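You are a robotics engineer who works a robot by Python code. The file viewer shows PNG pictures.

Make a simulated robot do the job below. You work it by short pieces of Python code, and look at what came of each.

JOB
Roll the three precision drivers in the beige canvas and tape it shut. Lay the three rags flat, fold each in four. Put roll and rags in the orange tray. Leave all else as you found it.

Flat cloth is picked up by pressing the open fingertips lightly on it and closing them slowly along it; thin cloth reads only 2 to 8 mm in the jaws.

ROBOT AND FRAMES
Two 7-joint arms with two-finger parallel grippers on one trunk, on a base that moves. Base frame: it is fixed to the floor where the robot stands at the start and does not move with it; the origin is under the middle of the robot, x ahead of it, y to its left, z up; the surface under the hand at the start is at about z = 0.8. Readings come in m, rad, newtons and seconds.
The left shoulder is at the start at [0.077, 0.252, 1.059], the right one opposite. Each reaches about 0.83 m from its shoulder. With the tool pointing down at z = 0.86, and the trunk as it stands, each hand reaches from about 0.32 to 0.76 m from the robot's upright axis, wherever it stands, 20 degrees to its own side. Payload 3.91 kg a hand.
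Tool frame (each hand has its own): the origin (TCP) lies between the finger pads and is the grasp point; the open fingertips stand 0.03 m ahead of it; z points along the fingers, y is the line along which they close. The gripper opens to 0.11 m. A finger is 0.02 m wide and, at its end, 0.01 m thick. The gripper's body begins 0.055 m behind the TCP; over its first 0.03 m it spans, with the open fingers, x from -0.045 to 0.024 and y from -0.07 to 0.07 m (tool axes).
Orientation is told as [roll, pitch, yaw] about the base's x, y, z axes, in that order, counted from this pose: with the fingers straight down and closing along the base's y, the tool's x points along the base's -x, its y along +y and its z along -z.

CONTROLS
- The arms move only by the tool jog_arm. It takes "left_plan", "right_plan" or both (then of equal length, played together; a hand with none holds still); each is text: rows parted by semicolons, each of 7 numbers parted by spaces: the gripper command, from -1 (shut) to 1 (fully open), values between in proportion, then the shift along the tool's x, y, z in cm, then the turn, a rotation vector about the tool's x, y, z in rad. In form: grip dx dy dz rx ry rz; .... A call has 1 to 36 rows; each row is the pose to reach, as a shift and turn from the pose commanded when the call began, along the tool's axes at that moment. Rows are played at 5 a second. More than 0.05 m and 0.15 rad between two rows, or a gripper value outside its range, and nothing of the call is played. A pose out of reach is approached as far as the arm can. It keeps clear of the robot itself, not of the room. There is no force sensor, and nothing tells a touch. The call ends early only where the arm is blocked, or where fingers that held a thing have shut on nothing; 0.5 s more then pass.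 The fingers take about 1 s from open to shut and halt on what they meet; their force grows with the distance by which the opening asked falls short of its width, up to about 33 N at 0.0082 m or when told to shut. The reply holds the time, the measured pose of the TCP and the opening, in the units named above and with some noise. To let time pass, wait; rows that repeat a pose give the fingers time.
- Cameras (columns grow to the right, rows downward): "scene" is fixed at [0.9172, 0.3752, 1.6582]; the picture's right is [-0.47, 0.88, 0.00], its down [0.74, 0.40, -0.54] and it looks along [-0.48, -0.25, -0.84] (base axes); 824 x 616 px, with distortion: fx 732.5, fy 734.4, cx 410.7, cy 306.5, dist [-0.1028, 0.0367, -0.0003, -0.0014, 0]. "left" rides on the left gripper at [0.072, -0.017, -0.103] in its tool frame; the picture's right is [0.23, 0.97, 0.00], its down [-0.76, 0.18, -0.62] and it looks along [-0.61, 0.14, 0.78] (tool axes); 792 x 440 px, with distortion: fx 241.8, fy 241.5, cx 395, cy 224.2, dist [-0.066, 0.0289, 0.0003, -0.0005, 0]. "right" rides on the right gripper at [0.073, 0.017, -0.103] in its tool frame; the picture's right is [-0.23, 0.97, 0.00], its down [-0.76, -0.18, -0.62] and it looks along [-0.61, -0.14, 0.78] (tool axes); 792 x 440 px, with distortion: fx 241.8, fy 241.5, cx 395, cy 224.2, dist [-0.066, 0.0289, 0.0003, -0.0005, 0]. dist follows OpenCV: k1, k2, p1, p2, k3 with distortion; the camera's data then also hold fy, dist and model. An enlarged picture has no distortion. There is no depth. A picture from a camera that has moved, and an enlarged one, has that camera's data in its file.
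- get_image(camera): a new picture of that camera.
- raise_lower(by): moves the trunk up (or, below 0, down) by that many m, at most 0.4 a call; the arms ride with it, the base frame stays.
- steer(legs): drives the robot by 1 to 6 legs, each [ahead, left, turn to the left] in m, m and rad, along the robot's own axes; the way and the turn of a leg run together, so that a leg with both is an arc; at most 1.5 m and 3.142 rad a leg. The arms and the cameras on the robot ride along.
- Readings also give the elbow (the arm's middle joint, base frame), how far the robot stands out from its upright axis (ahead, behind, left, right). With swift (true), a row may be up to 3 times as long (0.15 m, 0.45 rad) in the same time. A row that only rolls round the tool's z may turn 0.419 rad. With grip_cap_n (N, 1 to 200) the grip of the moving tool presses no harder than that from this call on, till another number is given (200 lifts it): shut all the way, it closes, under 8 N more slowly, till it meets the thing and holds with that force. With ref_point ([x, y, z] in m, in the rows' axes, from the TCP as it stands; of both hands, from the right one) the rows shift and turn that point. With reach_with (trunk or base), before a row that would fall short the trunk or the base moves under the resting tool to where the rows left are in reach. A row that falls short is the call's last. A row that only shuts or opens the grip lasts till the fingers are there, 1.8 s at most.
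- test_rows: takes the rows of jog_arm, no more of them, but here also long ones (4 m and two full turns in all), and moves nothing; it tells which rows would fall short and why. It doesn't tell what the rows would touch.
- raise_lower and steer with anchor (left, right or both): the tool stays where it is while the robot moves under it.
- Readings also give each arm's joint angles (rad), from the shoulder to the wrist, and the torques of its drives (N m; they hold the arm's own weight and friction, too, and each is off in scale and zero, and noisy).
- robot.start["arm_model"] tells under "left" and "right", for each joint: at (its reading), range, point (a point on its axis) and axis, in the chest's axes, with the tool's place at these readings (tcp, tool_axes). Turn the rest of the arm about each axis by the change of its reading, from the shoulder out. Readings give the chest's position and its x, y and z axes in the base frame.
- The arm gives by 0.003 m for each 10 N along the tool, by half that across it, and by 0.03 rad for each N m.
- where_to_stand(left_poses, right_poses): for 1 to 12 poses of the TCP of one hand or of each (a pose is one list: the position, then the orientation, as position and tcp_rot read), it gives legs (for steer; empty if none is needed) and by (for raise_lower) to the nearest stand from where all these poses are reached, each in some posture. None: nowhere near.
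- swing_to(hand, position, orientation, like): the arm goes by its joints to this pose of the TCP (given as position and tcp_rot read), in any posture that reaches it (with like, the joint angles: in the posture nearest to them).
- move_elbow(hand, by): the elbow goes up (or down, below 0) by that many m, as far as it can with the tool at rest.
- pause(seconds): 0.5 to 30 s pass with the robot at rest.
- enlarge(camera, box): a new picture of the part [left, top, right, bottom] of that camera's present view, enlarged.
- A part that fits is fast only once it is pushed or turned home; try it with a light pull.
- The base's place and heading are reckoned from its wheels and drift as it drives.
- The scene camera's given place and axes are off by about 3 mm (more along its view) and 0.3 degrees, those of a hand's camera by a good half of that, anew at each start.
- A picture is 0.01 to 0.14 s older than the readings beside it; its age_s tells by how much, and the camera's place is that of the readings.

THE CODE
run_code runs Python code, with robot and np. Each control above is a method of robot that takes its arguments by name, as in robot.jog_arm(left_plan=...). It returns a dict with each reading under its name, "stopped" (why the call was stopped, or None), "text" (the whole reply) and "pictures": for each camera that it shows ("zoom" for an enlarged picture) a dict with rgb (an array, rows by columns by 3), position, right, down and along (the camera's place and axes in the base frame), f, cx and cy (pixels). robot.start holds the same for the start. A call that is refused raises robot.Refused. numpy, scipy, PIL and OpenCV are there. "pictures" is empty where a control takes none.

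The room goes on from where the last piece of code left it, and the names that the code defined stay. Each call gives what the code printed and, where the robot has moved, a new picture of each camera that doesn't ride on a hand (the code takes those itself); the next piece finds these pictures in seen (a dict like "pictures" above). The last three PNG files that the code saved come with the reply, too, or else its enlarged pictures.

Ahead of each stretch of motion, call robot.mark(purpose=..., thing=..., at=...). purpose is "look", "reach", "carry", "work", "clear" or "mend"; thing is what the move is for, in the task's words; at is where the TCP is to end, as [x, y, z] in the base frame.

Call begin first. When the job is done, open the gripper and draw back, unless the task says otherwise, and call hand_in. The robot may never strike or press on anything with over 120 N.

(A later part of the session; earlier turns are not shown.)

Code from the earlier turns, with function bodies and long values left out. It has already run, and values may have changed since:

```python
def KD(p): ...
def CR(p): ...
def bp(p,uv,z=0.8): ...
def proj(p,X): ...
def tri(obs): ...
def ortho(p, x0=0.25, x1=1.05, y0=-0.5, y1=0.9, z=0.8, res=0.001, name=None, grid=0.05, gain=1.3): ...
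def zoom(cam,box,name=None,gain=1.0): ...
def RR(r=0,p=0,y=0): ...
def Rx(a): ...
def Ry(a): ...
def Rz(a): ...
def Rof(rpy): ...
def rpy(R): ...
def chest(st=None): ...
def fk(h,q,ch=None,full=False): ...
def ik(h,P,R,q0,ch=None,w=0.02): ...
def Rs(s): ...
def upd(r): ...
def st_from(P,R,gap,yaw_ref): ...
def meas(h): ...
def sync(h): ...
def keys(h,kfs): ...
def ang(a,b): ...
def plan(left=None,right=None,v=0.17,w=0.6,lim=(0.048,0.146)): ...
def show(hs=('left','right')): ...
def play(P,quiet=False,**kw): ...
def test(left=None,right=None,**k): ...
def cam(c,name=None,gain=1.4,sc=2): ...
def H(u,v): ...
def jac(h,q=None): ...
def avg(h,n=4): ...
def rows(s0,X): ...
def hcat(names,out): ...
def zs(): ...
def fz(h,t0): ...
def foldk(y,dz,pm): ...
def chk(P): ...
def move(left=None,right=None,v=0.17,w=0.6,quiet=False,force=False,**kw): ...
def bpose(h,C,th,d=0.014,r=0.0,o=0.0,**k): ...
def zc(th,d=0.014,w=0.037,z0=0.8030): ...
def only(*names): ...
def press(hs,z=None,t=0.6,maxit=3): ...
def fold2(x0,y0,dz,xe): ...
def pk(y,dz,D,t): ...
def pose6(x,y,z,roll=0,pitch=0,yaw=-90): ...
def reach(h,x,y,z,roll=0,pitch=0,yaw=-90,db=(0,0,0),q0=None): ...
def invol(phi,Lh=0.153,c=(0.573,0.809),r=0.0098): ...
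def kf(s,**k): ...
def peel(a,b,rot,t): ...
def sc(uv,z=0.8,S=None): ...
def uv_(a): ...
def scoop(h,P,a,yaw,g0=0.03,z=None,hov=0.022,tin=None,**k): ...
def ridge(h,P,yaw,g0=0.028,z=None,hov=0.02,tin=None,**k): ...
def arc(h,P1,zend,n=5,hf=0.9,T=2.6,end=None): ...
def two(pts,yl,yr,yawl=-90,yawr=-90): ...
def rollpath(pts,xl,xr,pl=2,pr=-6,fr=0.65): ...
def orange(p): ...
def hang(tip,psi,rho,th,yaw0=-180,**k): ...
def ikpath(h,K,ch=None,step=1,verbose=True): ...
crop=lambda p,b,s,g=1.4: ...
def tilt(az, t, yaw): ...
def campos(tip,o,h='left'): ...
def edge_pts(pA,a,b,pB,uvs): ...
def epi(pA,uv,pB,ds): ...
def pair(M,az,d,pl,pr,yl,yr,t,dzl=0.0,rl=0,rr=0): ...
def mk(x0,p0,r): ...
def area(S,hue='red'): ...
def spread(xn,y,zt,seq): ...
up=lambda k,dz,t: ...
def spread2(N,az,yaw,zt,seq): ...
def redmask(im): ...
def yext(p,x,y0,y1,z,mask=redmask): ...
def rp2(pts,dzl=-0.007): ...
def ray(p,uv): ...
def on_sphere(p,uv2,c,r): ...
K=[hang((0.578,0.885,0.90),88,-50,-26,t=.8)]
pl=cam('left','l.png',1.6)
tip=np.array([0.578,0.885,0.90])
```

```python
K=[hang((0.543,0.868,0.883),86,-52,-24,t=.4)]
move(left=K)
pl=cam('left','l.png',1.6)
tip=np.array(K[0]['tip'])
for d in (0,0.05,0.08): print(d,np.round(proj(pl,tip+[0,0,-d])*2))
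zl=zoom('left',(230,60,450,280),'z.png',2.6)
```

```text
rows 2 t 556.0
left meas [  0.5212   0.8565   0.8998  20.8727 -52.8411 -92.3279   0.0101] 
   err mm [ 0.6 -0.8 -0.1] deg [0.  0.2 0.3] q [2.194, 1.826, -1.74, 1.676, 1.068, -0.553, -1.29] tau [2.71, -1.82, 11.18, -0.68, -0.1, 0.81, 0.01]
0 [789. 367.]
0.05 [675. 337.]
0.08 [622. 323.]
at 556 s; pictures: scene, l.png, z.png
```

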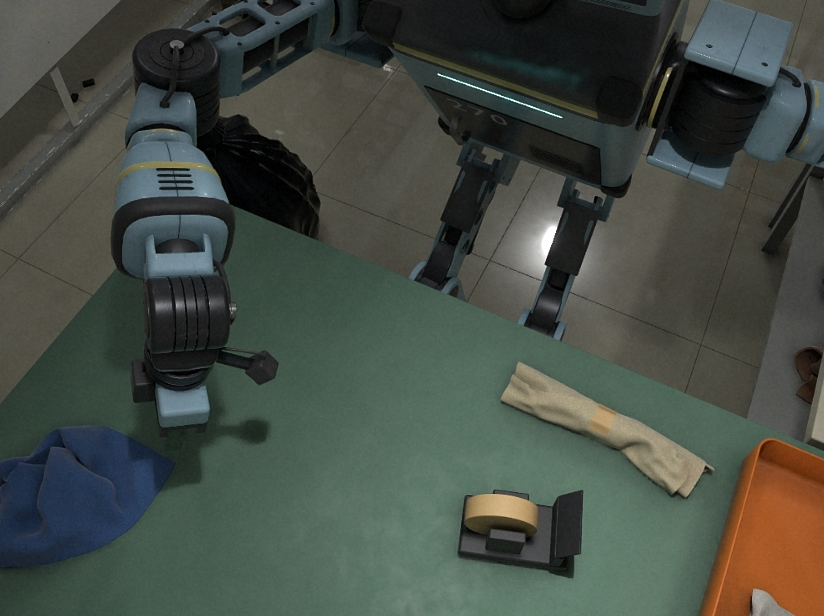

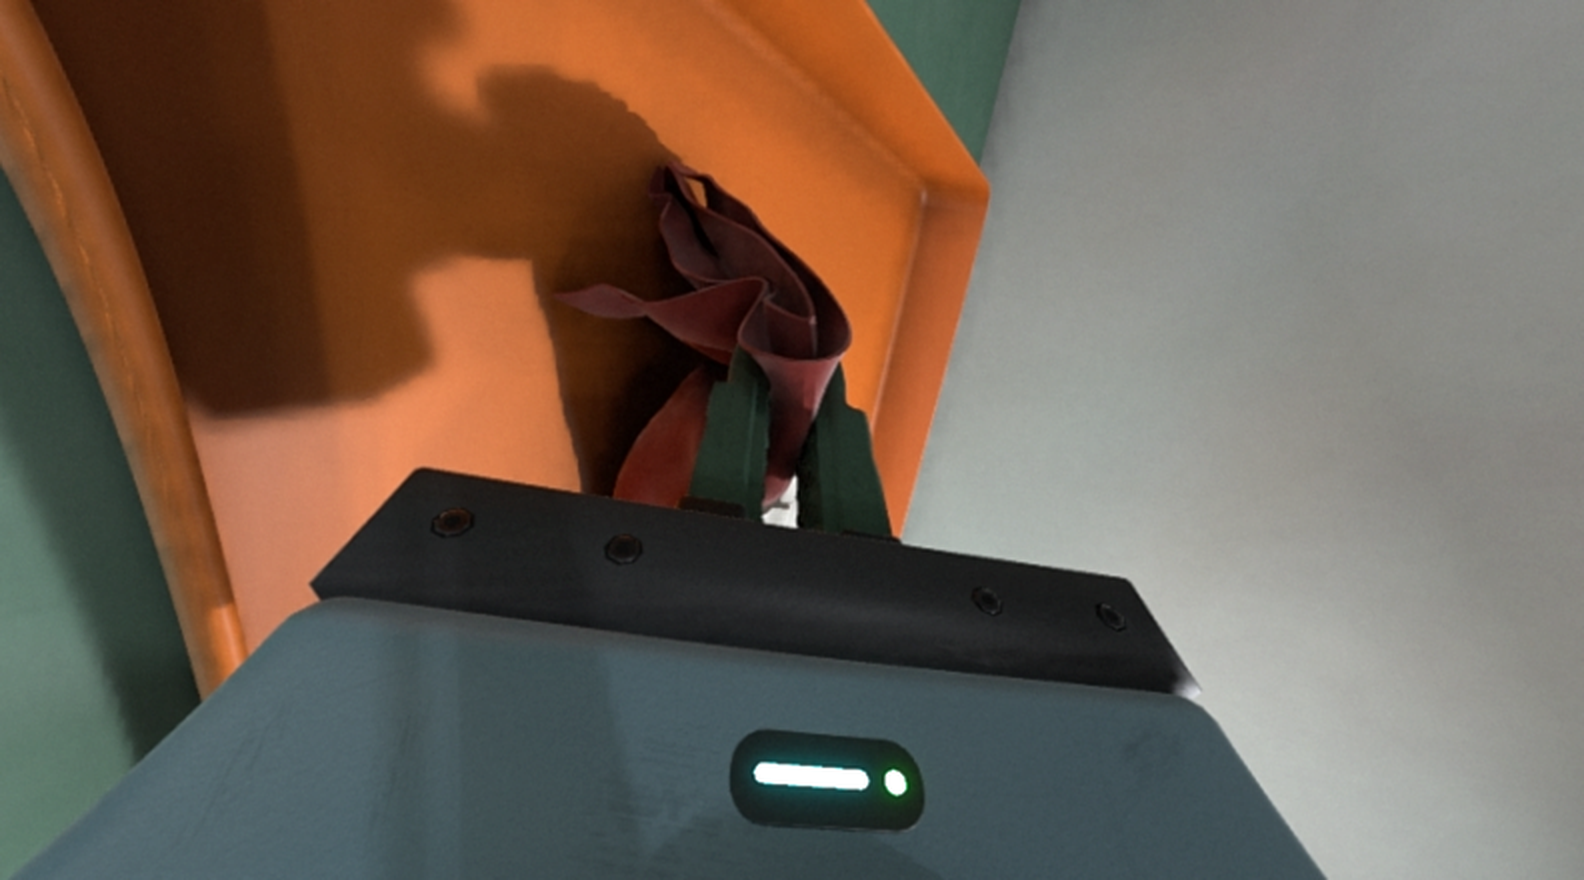

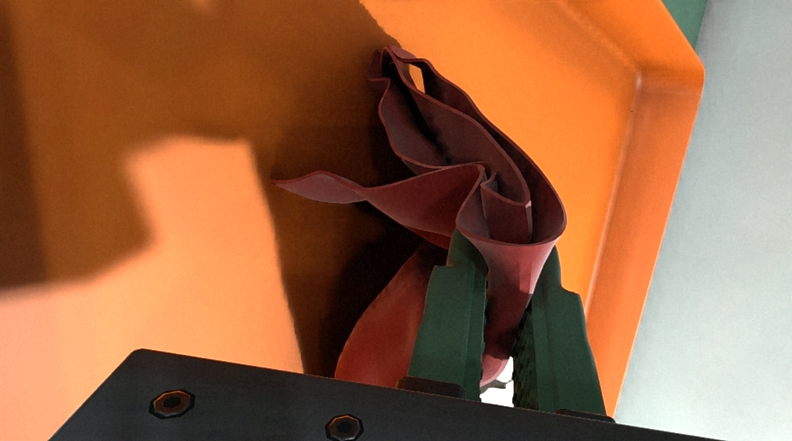

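```python
def rotk(k,R,tip,t):
    Rk=Rs(np.array([0,0,0,k['roll'],k['pitch'],k['yaw'],0]))
    s=st_from([0,0,0],R@Rk,0,k['yaw'])
    return dict(tip=list(tip),roll=s[3],pitch=s[4],yaw=s[5],t=t)
def bodypts(s,h='left'):
    g=s[6]
    P=[]
    for x in np.linspace(-0.045,0.024,5):
        for y in np.linspace(-0.07,0.07,15):
            for z in (-0.055,-0.07,-0.085,-0.11): P.append((x,y,z))
    g=max(g,0.01)
    for x in (-0.01,0.01):
        for z in np.linspace(0.03,-0.055,18):
            th=0.01 if z>0.005 else 0.018
            for sg in (-1,1): P.append((x,sg*(g/2+th),z))
    P.append((0.072,-0.017,-0.103))
    return s[:3]+np.array(P)@Rs(s).T
def rimclear(K,h='left',verbose=True):
    X=plan(**{h:K})[h];out=[]
    for s in X:
        P=bodypts(s,h)
        d=[]
        for (x0,x1,y0,y1) in ((0.418,0.432,0.59,1.0),(0.843,0.857,0.59,1.0),(0.42,0.85,0.588,0.603),(0.42,0.85,0.988,1.003)):
            dx=np.maximum(0,np.maximum(x0-P[:,0],P[:,0]-x1));dy=np.maximum(0,np.maximum(y0-P[:,1],P[:,1]-y1));dz=np.maximum(0,P[:,2]-0.855)
            d.append(np.sqrt(dx**2+dy**2+dz**2).min())
        out.append(min(d))
    print('rim clearance mm',np.round(np.array(out)*1000).astype(int))
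k0=hang((0.543,0.868,0.883),86,-46,-24)
K=[rotk(k0,Rx(16),(0.545,0.832,0.874),0.6)]
print(K);rimclear(K);print(chk(plan(K,None)))
print(np.round(bp(pl,H(555,296),0.803)-tip,3),np.round(bp(pl,H(660,170),0.803)-tip,3),np.round(bp(pl,H(615,498),0.81)-tip,3))
```

```text
[{'tip': [0.545, 0.832, 0.874], 'roll': np.float64(31.39152054411633), 'pitch': np.float64(-53.24424918695134), 'yaw': np.float64(-106.66901104027576), 't': 0.6}]
rim clearance mm [18 12  7  6]
every row is in reach
[-0.029  0.008 -0.08 ] [ 0.011  0.059 -0.08 ] [-0.003 -0.072 -0.073]
at 556 s; pictures: scene
```

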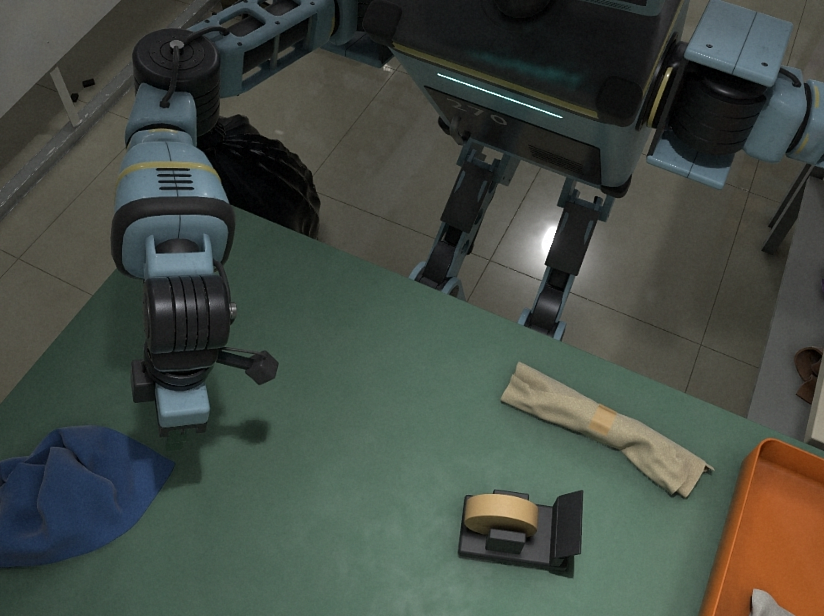

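```python
k0=hang((0.543,0.868,0.883),86,-43,-22)
K=[rotk(k0,Rx(16),(0.549,0.832,0.877),0.6)]
rimclear(K)
move(left=K)
pl=cam('left','l.png',1.6)
tip=np.array(K[0]['tip'])
for d in (0,0.05,0.074): print(d,np.round(proj(pl,tip+[0,0,-d])*2))
zl=zoom('left',(230,60,450,280),'z.png',2.6)
```

```text
rim clearance mm [18 16 14 13]
rows 3 t 557.5
left meas [   0.5297    0.8163    0.893    30.2897  -49.5095 -105.9957    0.0101] 
   err mm [ 0.4 -0.6 -0.8] deg [ 0.  -0.  -0.1] q [2.159, 1.772, -1.74, 1.855, 0.648, -0.813, -1.093] tau [3.43, -0.88, 11.26, -0.64, -0.34, 0.5, 0.0]
0 [788. 368.]
0.05 [690. 374.]
0.074 [655. 377.]
at 558 s; pictures: scene, l.png, z.png
```

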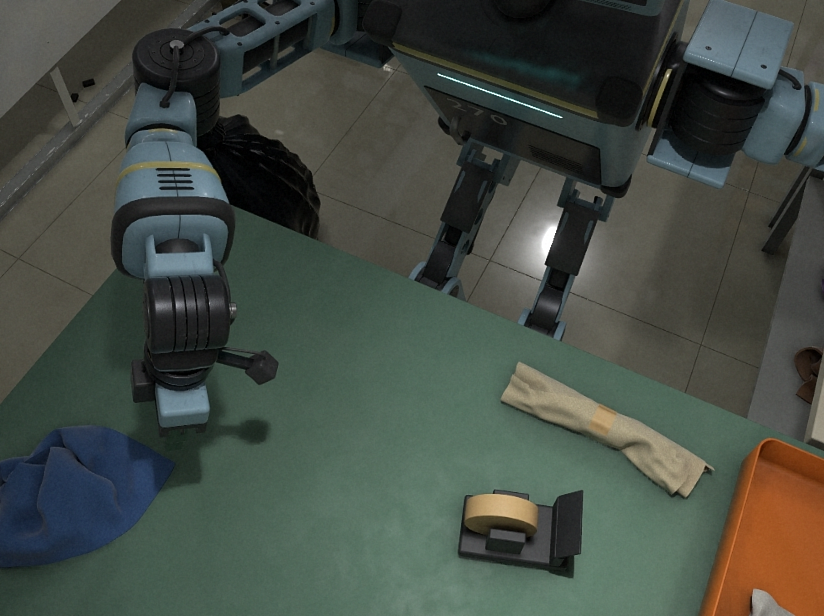

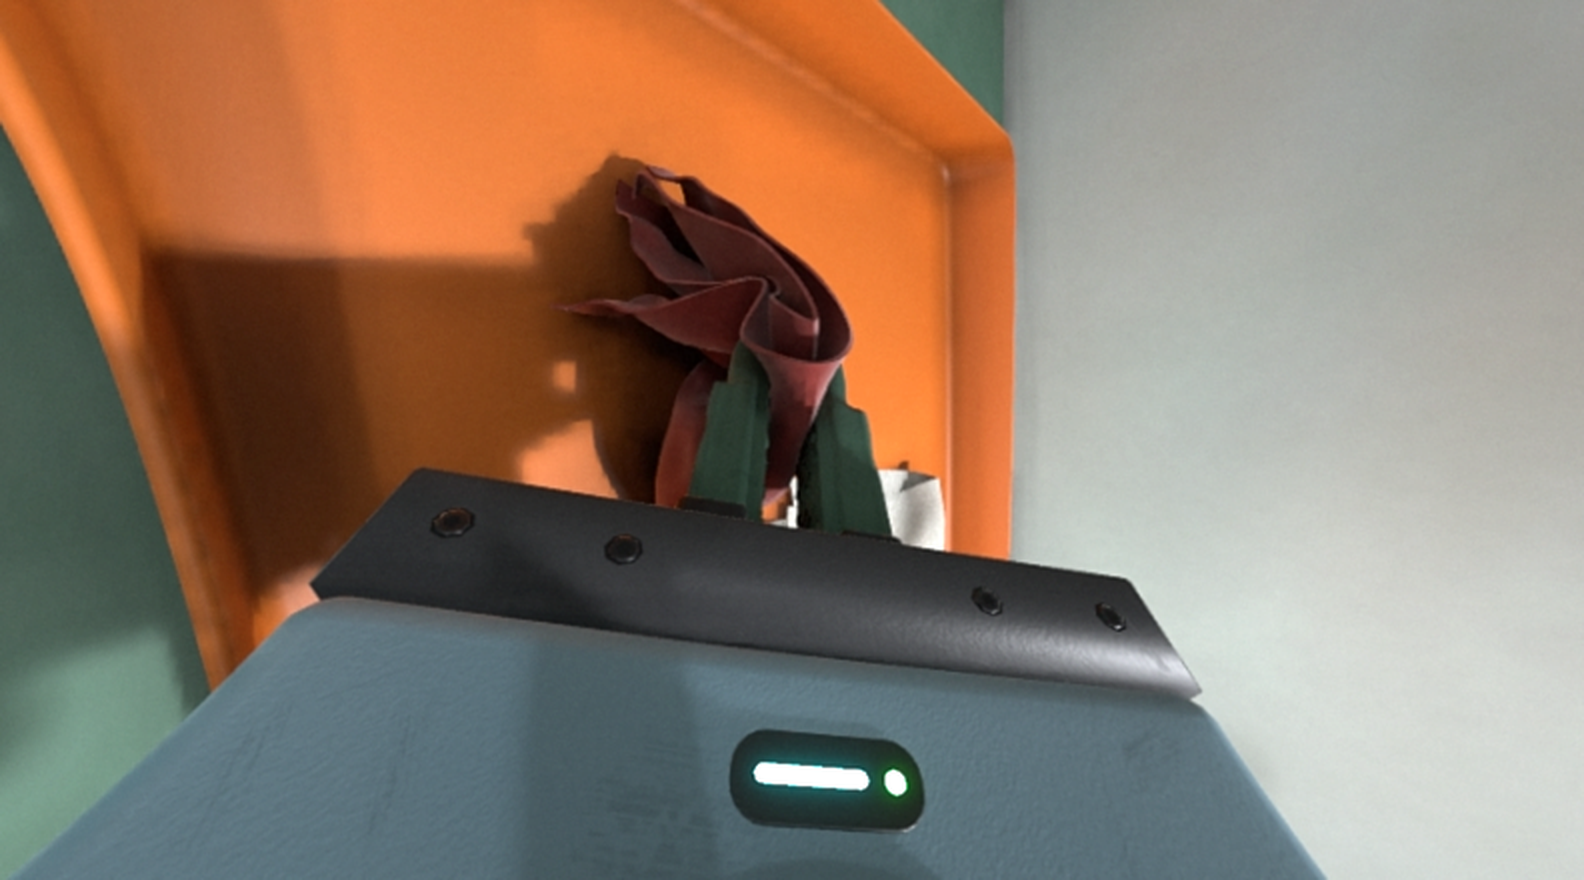

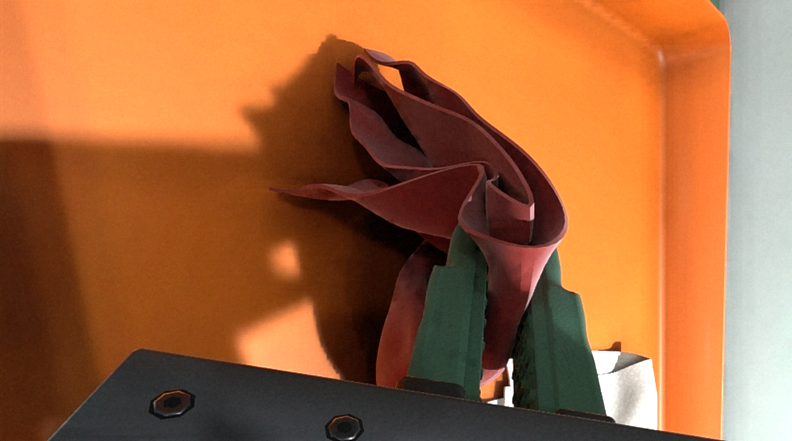

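```python
for n,uv in (('c1',(558,307)),('c1 mid',(640,305)),('c1 low edge',(700,345)),('c2',(617,185)),('c4',(648,167)),('fold',(656,500))):
    for z in (0.803,0.812,0.825):
        P=bp(pl,H(*uv),z);print(n,np.round(P-tip,3),round(np.linalg.norm(P-tip),3))
print(pl['position'])
zl=zoom('left',(265,105,385,205),'z.png',2.6)
ortho(pl,0.4,0.9,0.6,1.05,0.803,0.0006,'o.png',gain=1.6);
```

```text
c1 [-0.038  0.026 -0.074] 0.087
c1 [-0.042  0.024 -0.065] 0.081
c1 [-0.047  0.022 -0.052] 0.074
c1 mid [-0.005  0.029 -0.074] 0.08
c1 mid [-0.01   0.027 -0.065] 0.071
c1 mid [-0.018  0.025 -0.052] 0.06
c1 low edge [ 0.024  0.013 -0.074] 0.079
c1 low edge [ 0.017  0.013 -0.065] 0.068
c1 low edge [ 0.007  0.011 -0.052] 0.054
c2 [-0.011  0.073 -0.074] 0.105
c2 [-0.016  0.069 -0.065] 0.096
c2 [-0.024  0.064 -0.052] 0.086
c4 [ 0.003  0.084 -0.074] 0.112
c4 [-0.003  0.079 -0.065] 0.103
c4 [-0.011  0.073 -0.052] 0.09
fold [-0.005 -0.051 -0.074] 0.09
fold [-0.01  -0.049 -0.065] 0.082
fold [-0.018 -0.045 -0.052] 0.071
[0.4367 0.8286 0.9786]
at 558 s; pictures: z.png, o.png
```

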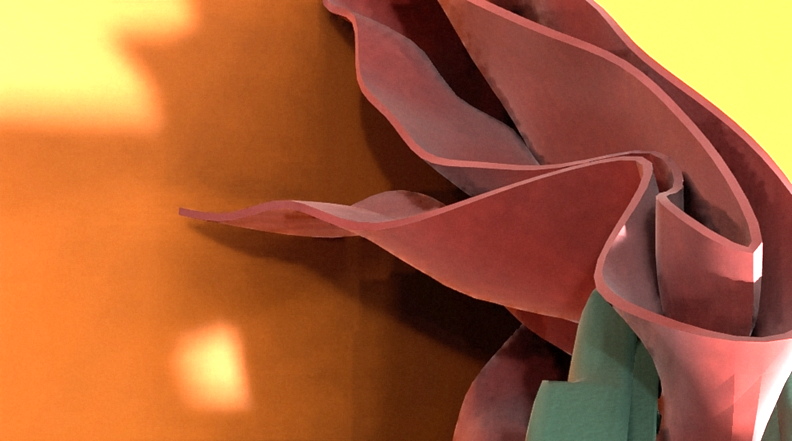

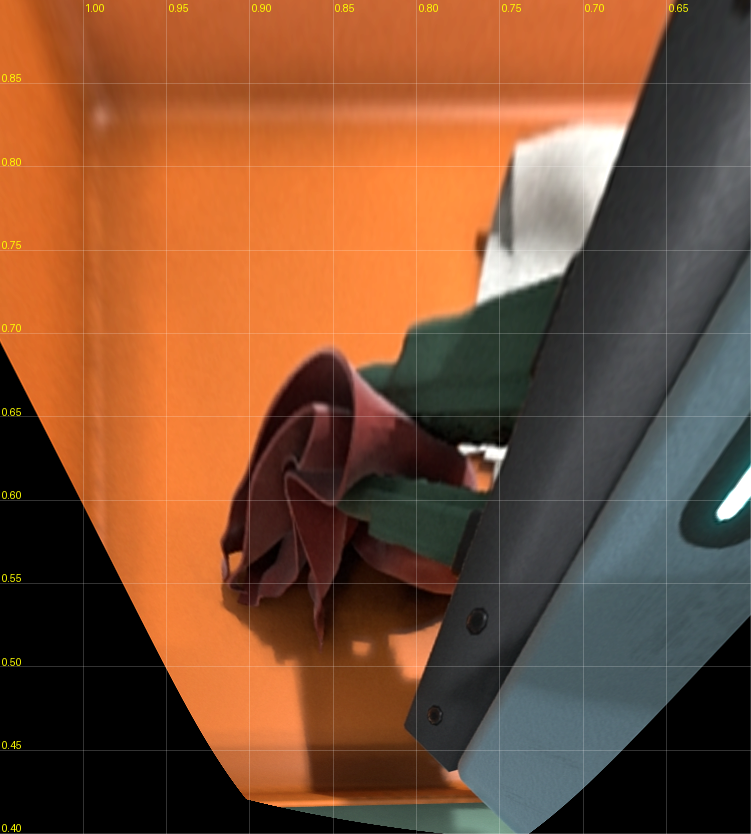

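```python
for rho,x in ((-36,0.51),(-40,0.50),(-32,0.52),(-43,0.495)):
    K=[rotk(hang((0,0,0),86,(rho-43)/2,-22),Rx(16),((x+0.549)/2-0.008,0.83,0.875),0.4),rotk(hang((0,0,0),86,rho,-20),Rx(16),(x,0.803,0.853),0.5)]
    print(rho,x);rimclear(K)
# where is the near rim really, from this picture?
for uv in ((30,130),(100,300),(150,420),(195,600),(0,30),(70,150),(140,260)):
    print(uv,np.round(bp(pl,H(*uv),0.855),3),np.round(bp(pl,H(*uv),0.803),3))
```

```text
-36 0.51
rim clearance mm [13  5  5  2  1  0]
-40 0.5
rim clearance mm [13  3  2  4  2  3]
-32 0.52
rim clearance mm [13  8  8  7  1  0]
-43 0.495
rim clearance mm [13  1  2  5  4  1]
(30, 130) [0.424 0.866 0.855] [0.418 0.882 0.803]
(100, 300) [0.424 0.845 0.855] [0.418 0.851 0.803]
(150, 420) [0.425 0.827 0.855] [0.42  0.826 0.803]
(195, 600) [0.425 0.797 0.855] [0.419 0.784 0.803]
(0, 30) [0.425 0.877 0.855] [0.419 0.897 0.803]
(70, 150) [0.425 0.865 0.855] [0.421 0.88  0.803]
(140, 260) [0.428 0.851 0.855] [0.424 0.86  0.803]
at 558 s; pictures: none, as the robot has not moved
```

```python
def hk(tip,psi,rho,th,rx,t): return rotk(hang((0,0,0),psi,rho,th),Rx(rx),tip,t)
for rho,x in ((-43,0.485),(-36,0.485),(-30,0.485),(-30,0.50),(-24,0.49)):
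    K=[hk((0.52,0.86,0.887),88,(rho-43)/2,-20,15,.4),hk((x+0.004,0.875,0.884),90,rho,-18,14,.4),hk((x,0.85,0.862),90,rho,-16,14,.4),hk((x,0.825,0.845),90,rho,-14,12,.4)]
    print(rho,x);rimclear(K)
```

```text
-43 0.485
rim clearance mm [13 11 14 19 27 24 17 10  6]
-36 0.485
rim clearance mm [13 13 19 26 35 30 21 15 11]
-30 0.485
rim clearance mm [13 15 24 33 42 34 24 19 16]
-30 0.5
rim clearance mm [13 14 24 31 36 29 20 13 10]
-24 0.49
rim clearance mm [13 17 29 39 47 40 31 24 21]
at 558 s; pictures: none, as the robot has not moved
```

```python
K=[hk((0.52,0.865,0.889),88,-40,-20,15,.4),hk((0.49,0.885,0.886),90,-36,-18,14,.4),hk((0.485,0.862,0.864),90,-34,-17,14,.4),hk((0.485,0.835,0.85),90,-33,-15,13,.4)]
rimclear(K)
move(left=K)
pl=cam('left','l.png',1.6)
tip=np.array(K[-1]['tip'])
for d in (0,0.047): print(d,np.round(proj(pl,tip+[0,0,-d])*2))
zl=zoom('left',(230,60,450,280),'z.png',2.4)
```

```text
rim clearance mm [13 13 21 27 36 32 23 19 16]
rows 8 t 559.8
left meas [  0.4691   0.822    0.8718  25.6295 -35.5322 -97.6179   0.0101] 
   err mm [-0.1  0.  -0.1] deg [-0.1  0.2  0.2] q [2.159, 1.88, -1.705, 1.881, 0.955, -0.923, -1.33] tau [1.98, -0.2, 10.88, -0.61, -0.21, 0.62, -0.02]
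0 [788. 370.]
0.047 [714. 357.]
at 560 s; pictures: scene, l.png, z.png
```

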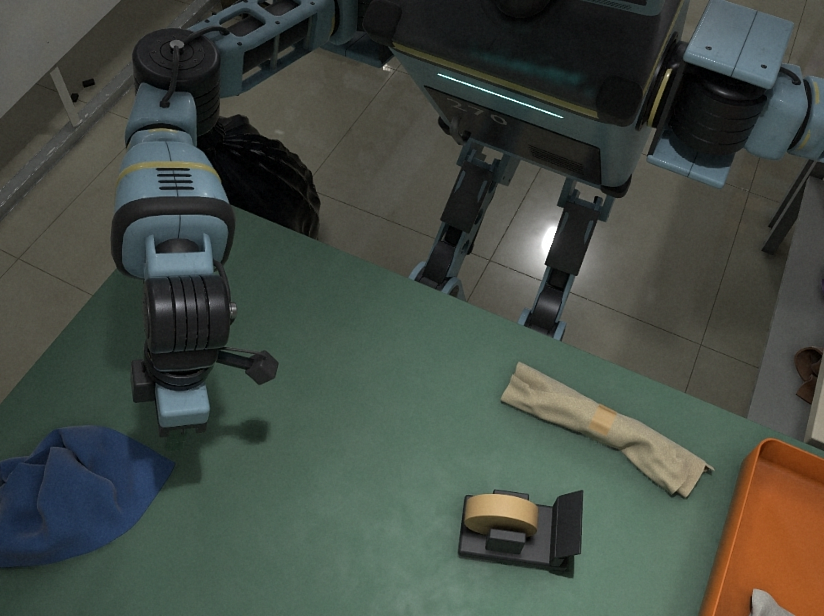

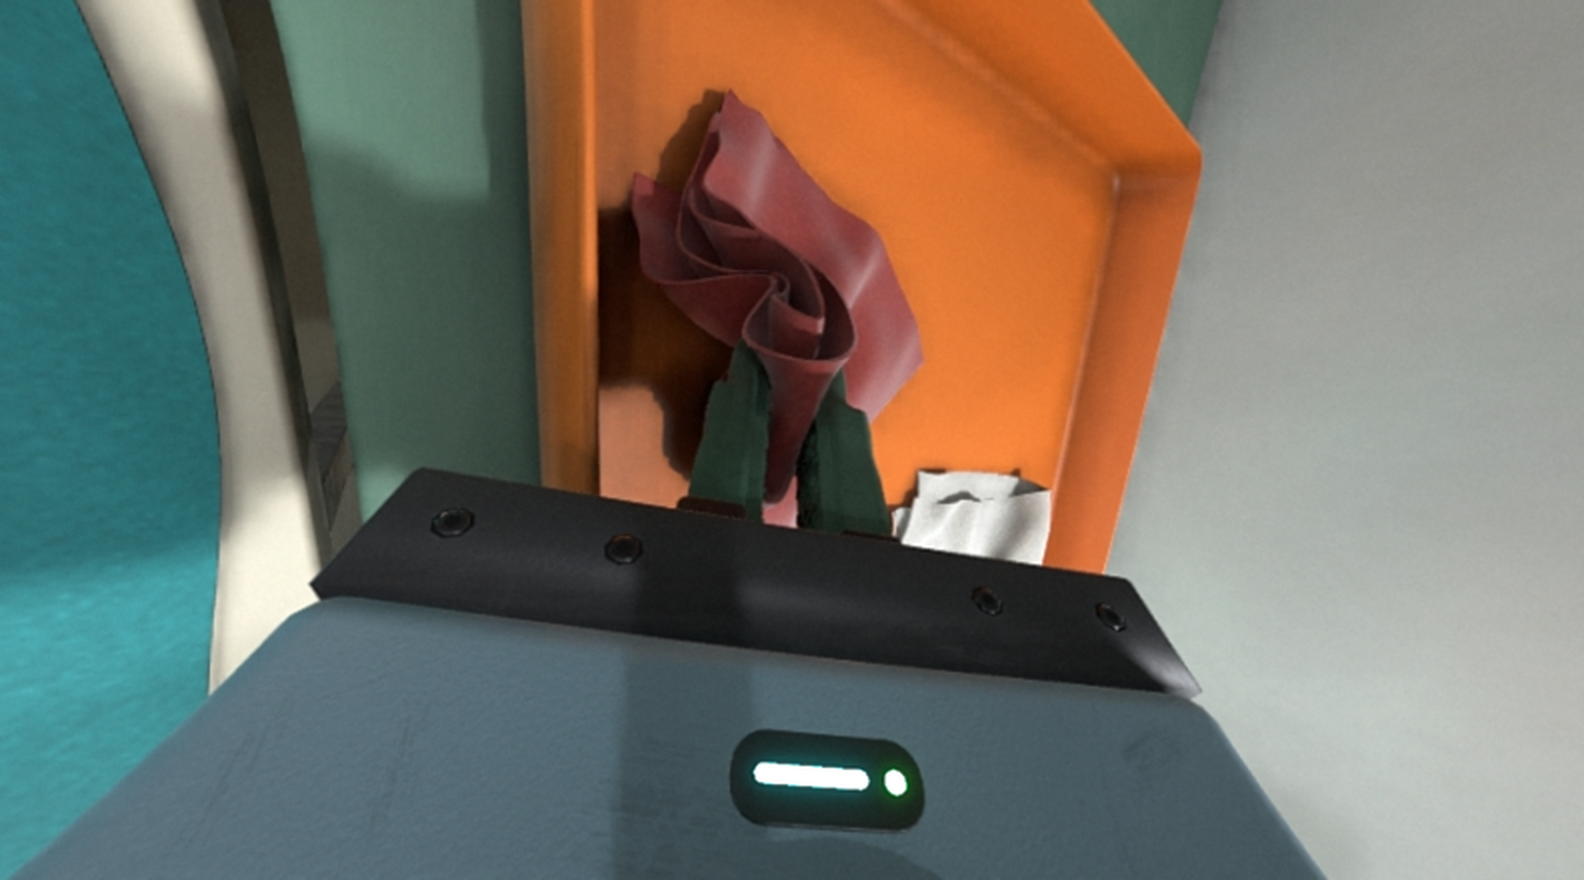

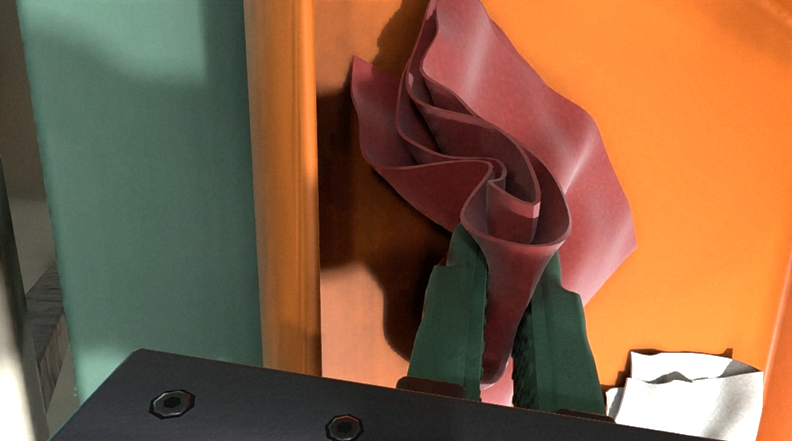

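```python
for n,uv in (('c1',(637,174)),('c4',(730,92)),('e',(880,235)),('diag',(923,360)),('e2',(873,422))):
    for z in (0.805,0.815):
        P=bp(pl,H(*uv),z);print(n,np.round(P,3),np.round(P-tip,3),round(np.linalg.norm(P-tip),3))
ortho(pl,0.38,0.9,0.6,1.05,0.808,0.0006,'o.png',gain=1.6);
```

```text
c1 [0.452 0.893 0.805] [-0.033  0.058 -0.045] 0.08
c1 [0.448 0.89  0.815] [-0.037  0.055 -0.035] 0.075
c4 [0.484 0.927 0.805] [-0.001  0.092 -0.045] 0.103
c4 [0.478 0.922 0.815] [-0.007  0.087 -0.035] 0.094
e [0.567 0.896 0.805] [ 0.082  0.061 -0.045] 0.112
e [0.556 0.893 0.815] [ 0.071  0.058 -0.035] 0.098
diag [0.612 0.84  0.805] [ 0.127  0.005 -0.045] 0.135
diag [0.599 0.84  0.815] [ 0.114  0.005 -0.035] 0.119
e2 [0.578 0.807 0.805] [ 0.093 -0.028 -0.045] 0.107
e2 [0.567 0.809 0.815] [ 0.082 -0.026 -0.035] 0.092
at 560 s; pictures: o.png
```

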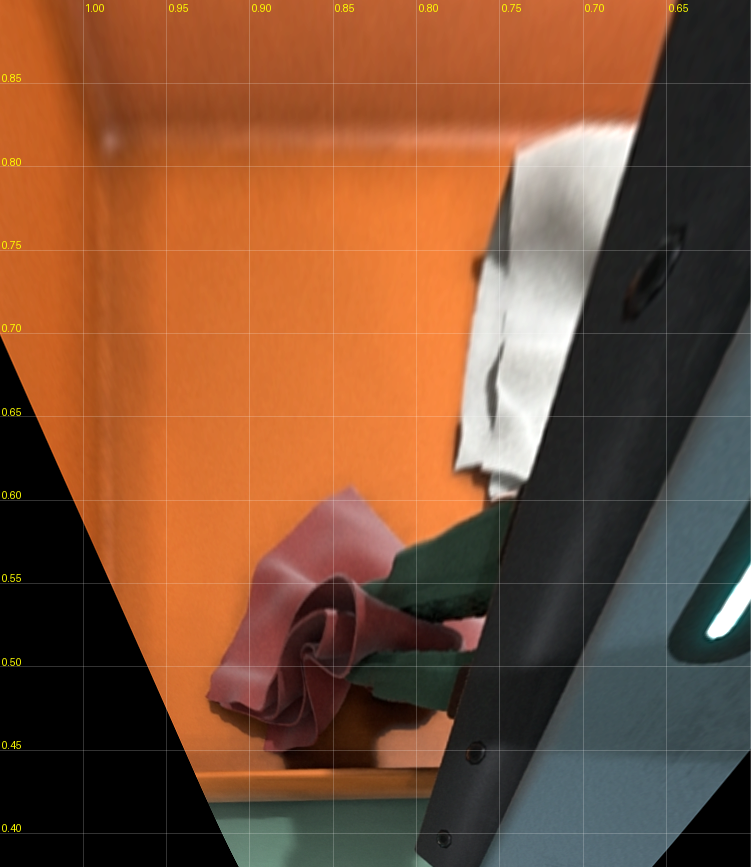

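```python
K=[hk((0.487,0.836,0.835),110,-30,-10,6,.5),hk((0.486,0.843,0.823),140,-25,-5,0,.8),hk((0.483,0.858,0.817),170,-21,-3,0,.8)]
rimclear(K)
move(left=K)
pl=cam('left','l.png',1.5)
ortho(pl,0.38,0.9,0.6,1.05,0.808,0.0006,'o.png',gain=1.5);
```

```text
rim clearance mm [16 13  8  4  4  9 13 15 16 18 18 21 23]
rows 12 t 562.7
left meas [ 0.4827  0.8464  0.844  21.216  -0.4484 -9.3354  0.0101] 
   err mm [ 0.  -0.8 -1. ] deg [0.  0.2 0.2] q [2.103, 1.532, -1.621, 1.429, 1.213, -1.44, -0.225] tau [5.81, 0.68, 9.95, -0.53, -0.27, -0.03, 0.02]
at 563 s; pictures: scene, l.png, o.png
```

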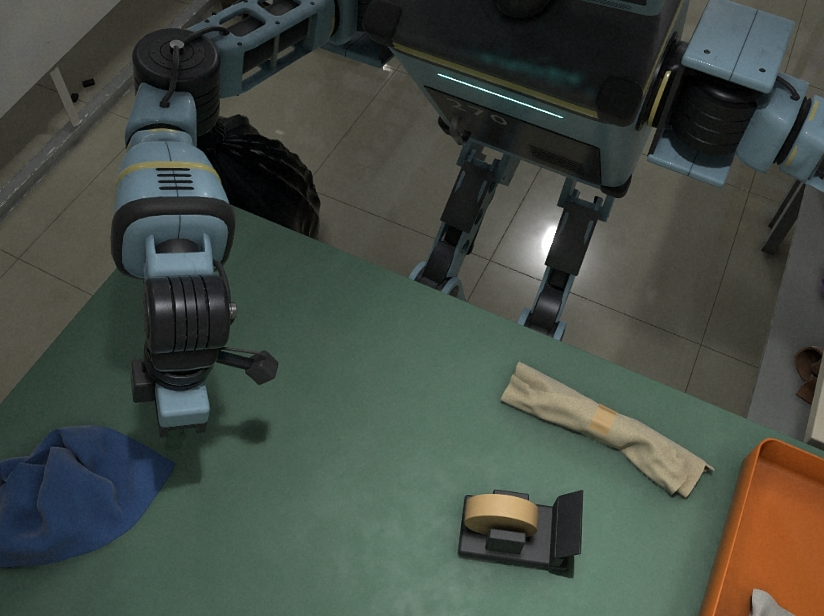

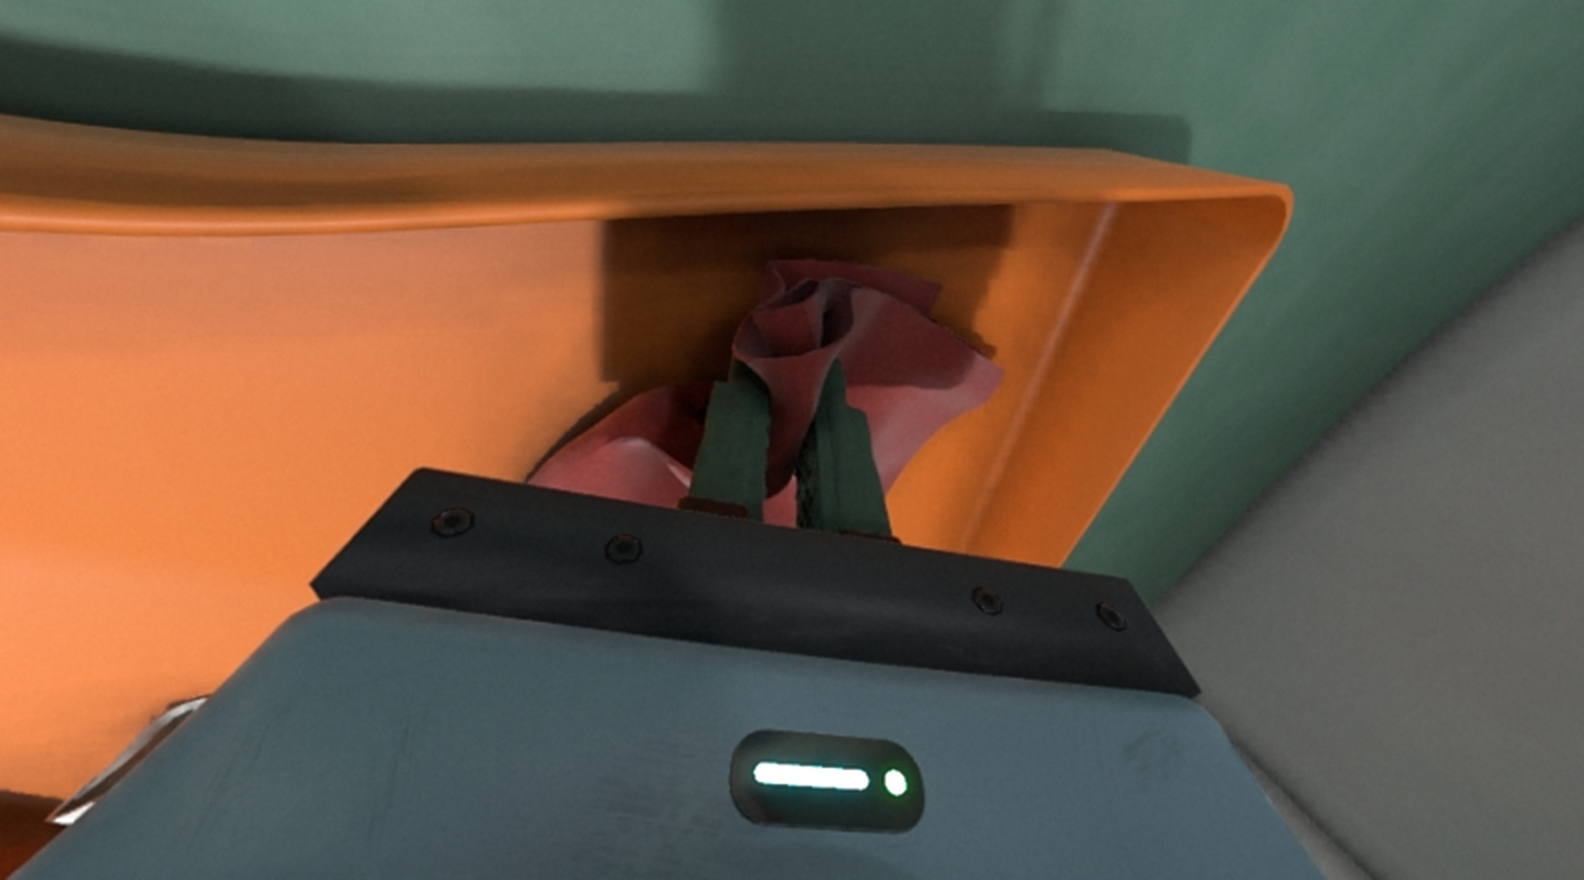

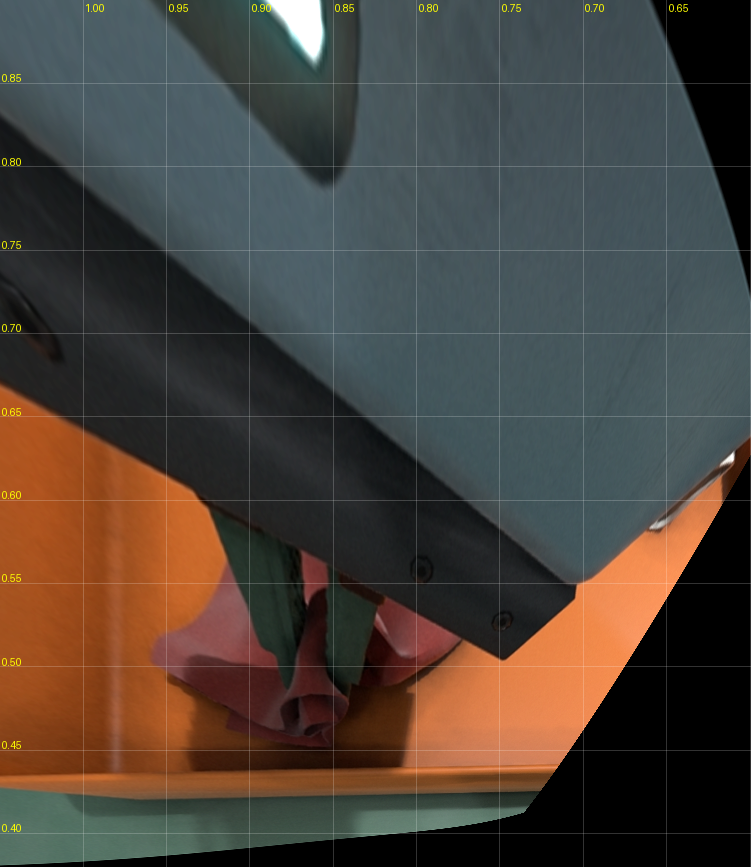

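```python
K=[dict(hk((0.483,0.857,0.817),166,-20,-3,0,.5),g=0.024),hk((0.475,0.843,0.818),160,-15,-2,0,.5),hk((0.473,0.838,0.85),160,-12,-2,0,.4),hk((0.50,0.84,0.905),160,-10,-8,0,.6)]
rimclear(K);print(chk(plan(K,None)))
```

```text
rim clearance mm [23 22 22 21 21 24 21 21 24 33 55 70]
every row is in reach
at 563 s; pictures: scene
```

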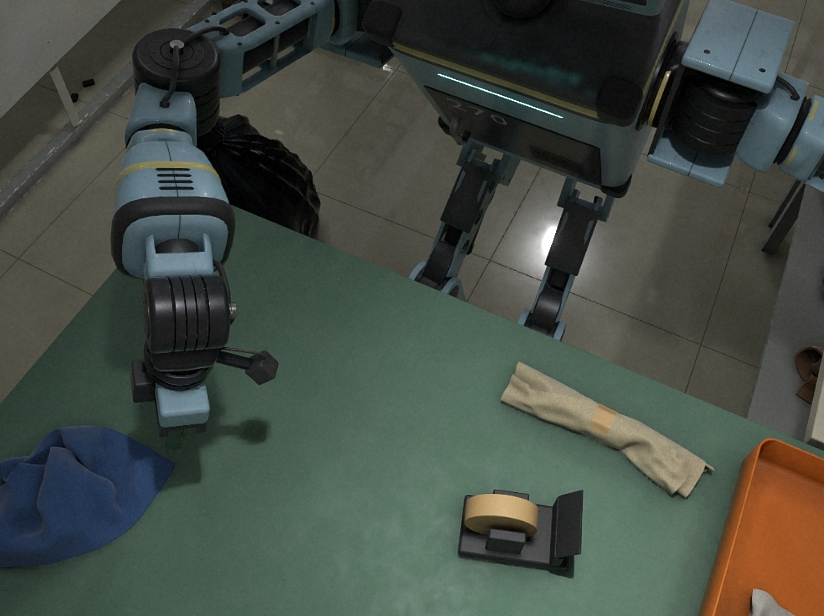

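```python
K[-1]=hk((0.50,0.845,0.90),162,-10,-2,0,.5)
K.append(hk((0.575,0.86,0.915),165,-14,4,0,.6))
print(chk(plan(K,None)))
robot.mark(purpose="clear",thing="red rag",at=[0.572,0.853,0.944])
move(left=K)
pl=cam('left','l.png',1.5)
ortho(pl,0.38,0.9,0.6,1.05,0.808,0.0006,'o.png',gain=1.5);
```

```text
every row is in reach
rows 14 t 566.1
left meas [  0.5715   0.8527   0.9427  12.5038  -7.5374 -16.4665   0.024 ] 
   err mm [ 0.4 -0.8 -1.3] deg [ 0.1  0.1 -0.1] q [2.204, 1.248, -1.379, 0.951, 1.272, -1.592, -0.604] tau [8.41, -1.19, 7.5, 0.35, -0.09, 0.37, 0.1]
at 566 s; pictures: scene, l.png, o.png
```

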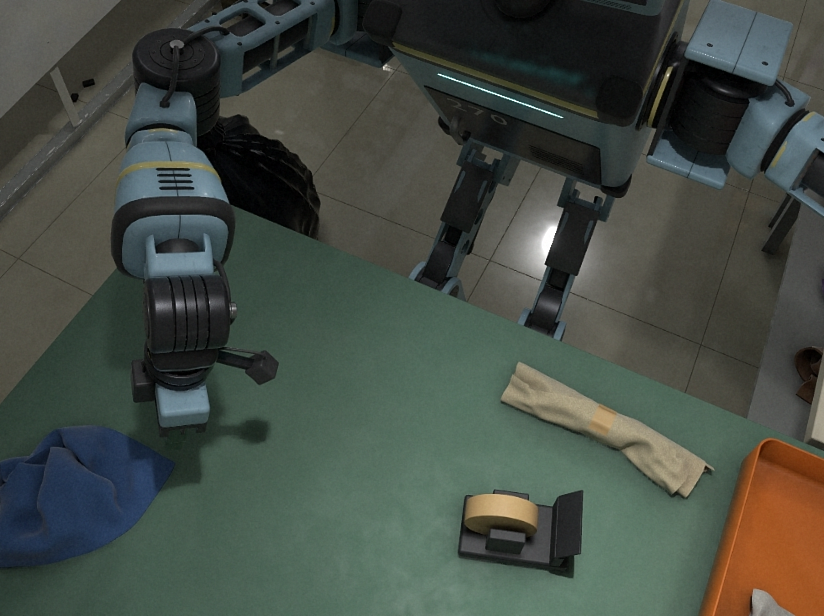

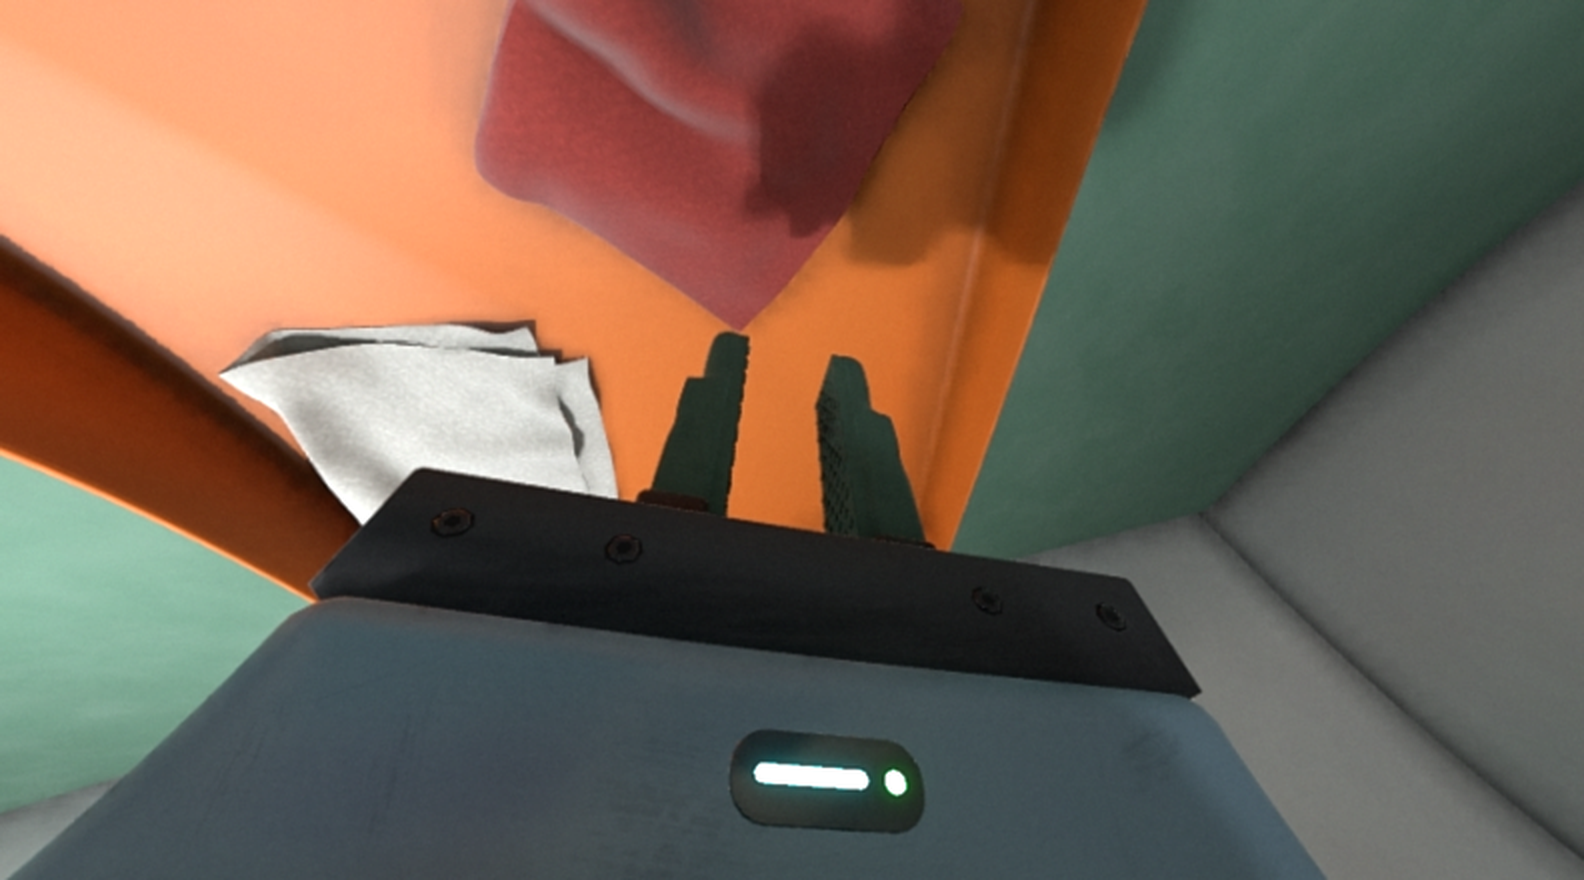

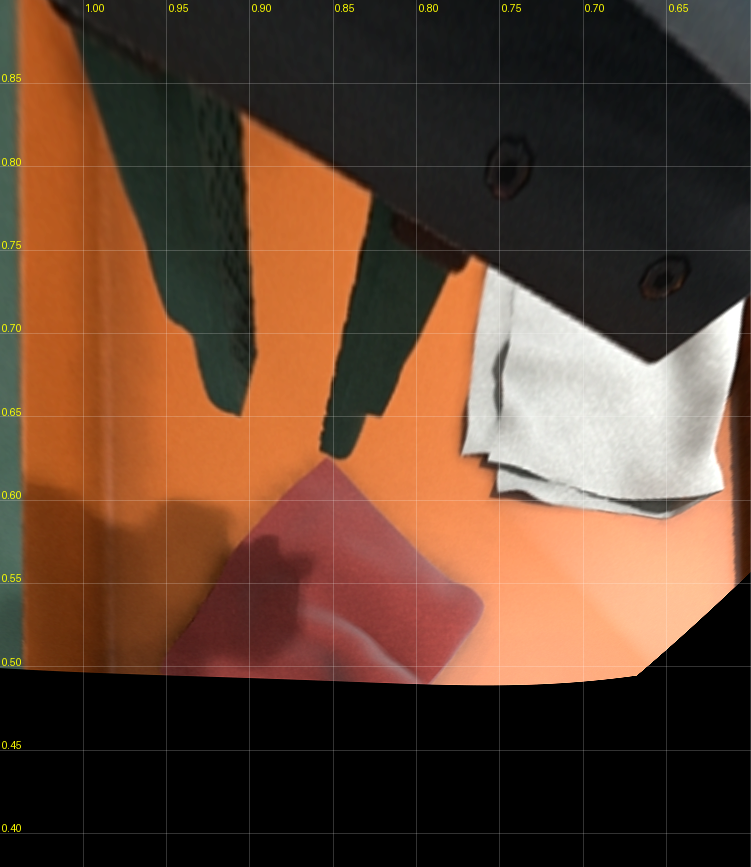

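```python
robot.mark(purpose="reach",thing="red rag, to square it in the tray",at=[0.505,0.85,0.925])
K=[hk((0.505,0.852,0.897),165,-8,-6,0,.8)]
rimclear(K)
move(left=K)
pl2=cam('left','l.png',1.5)
ortho(pl2,0.38,0.75,0.65,1.05,0.81,0.0005,'o.png',gain=1.5);
zl=zoom('left',(230,0,530,220),'z.png',1.8)
```

```text
rim clearance mm [123 122 101  81  70]
rows 4 t 567.3
left meas [  0.5068   0.8463   0.9258   9.3962   3.6814 -14.4443   0.024 ] 
   err mm [-0.2 -0.9 -0.7] deg [ 0.1 -0.1 -0.2] q [2.159, 1.36, -1.379, 1.093, 1.299, -1.768, -0.567] tau [7.46, -1.0, 8.36, -0.24, -0.05, -0.01, 0.0]
at 567 s; pictures: scene, l.png, o.png, z.png
```

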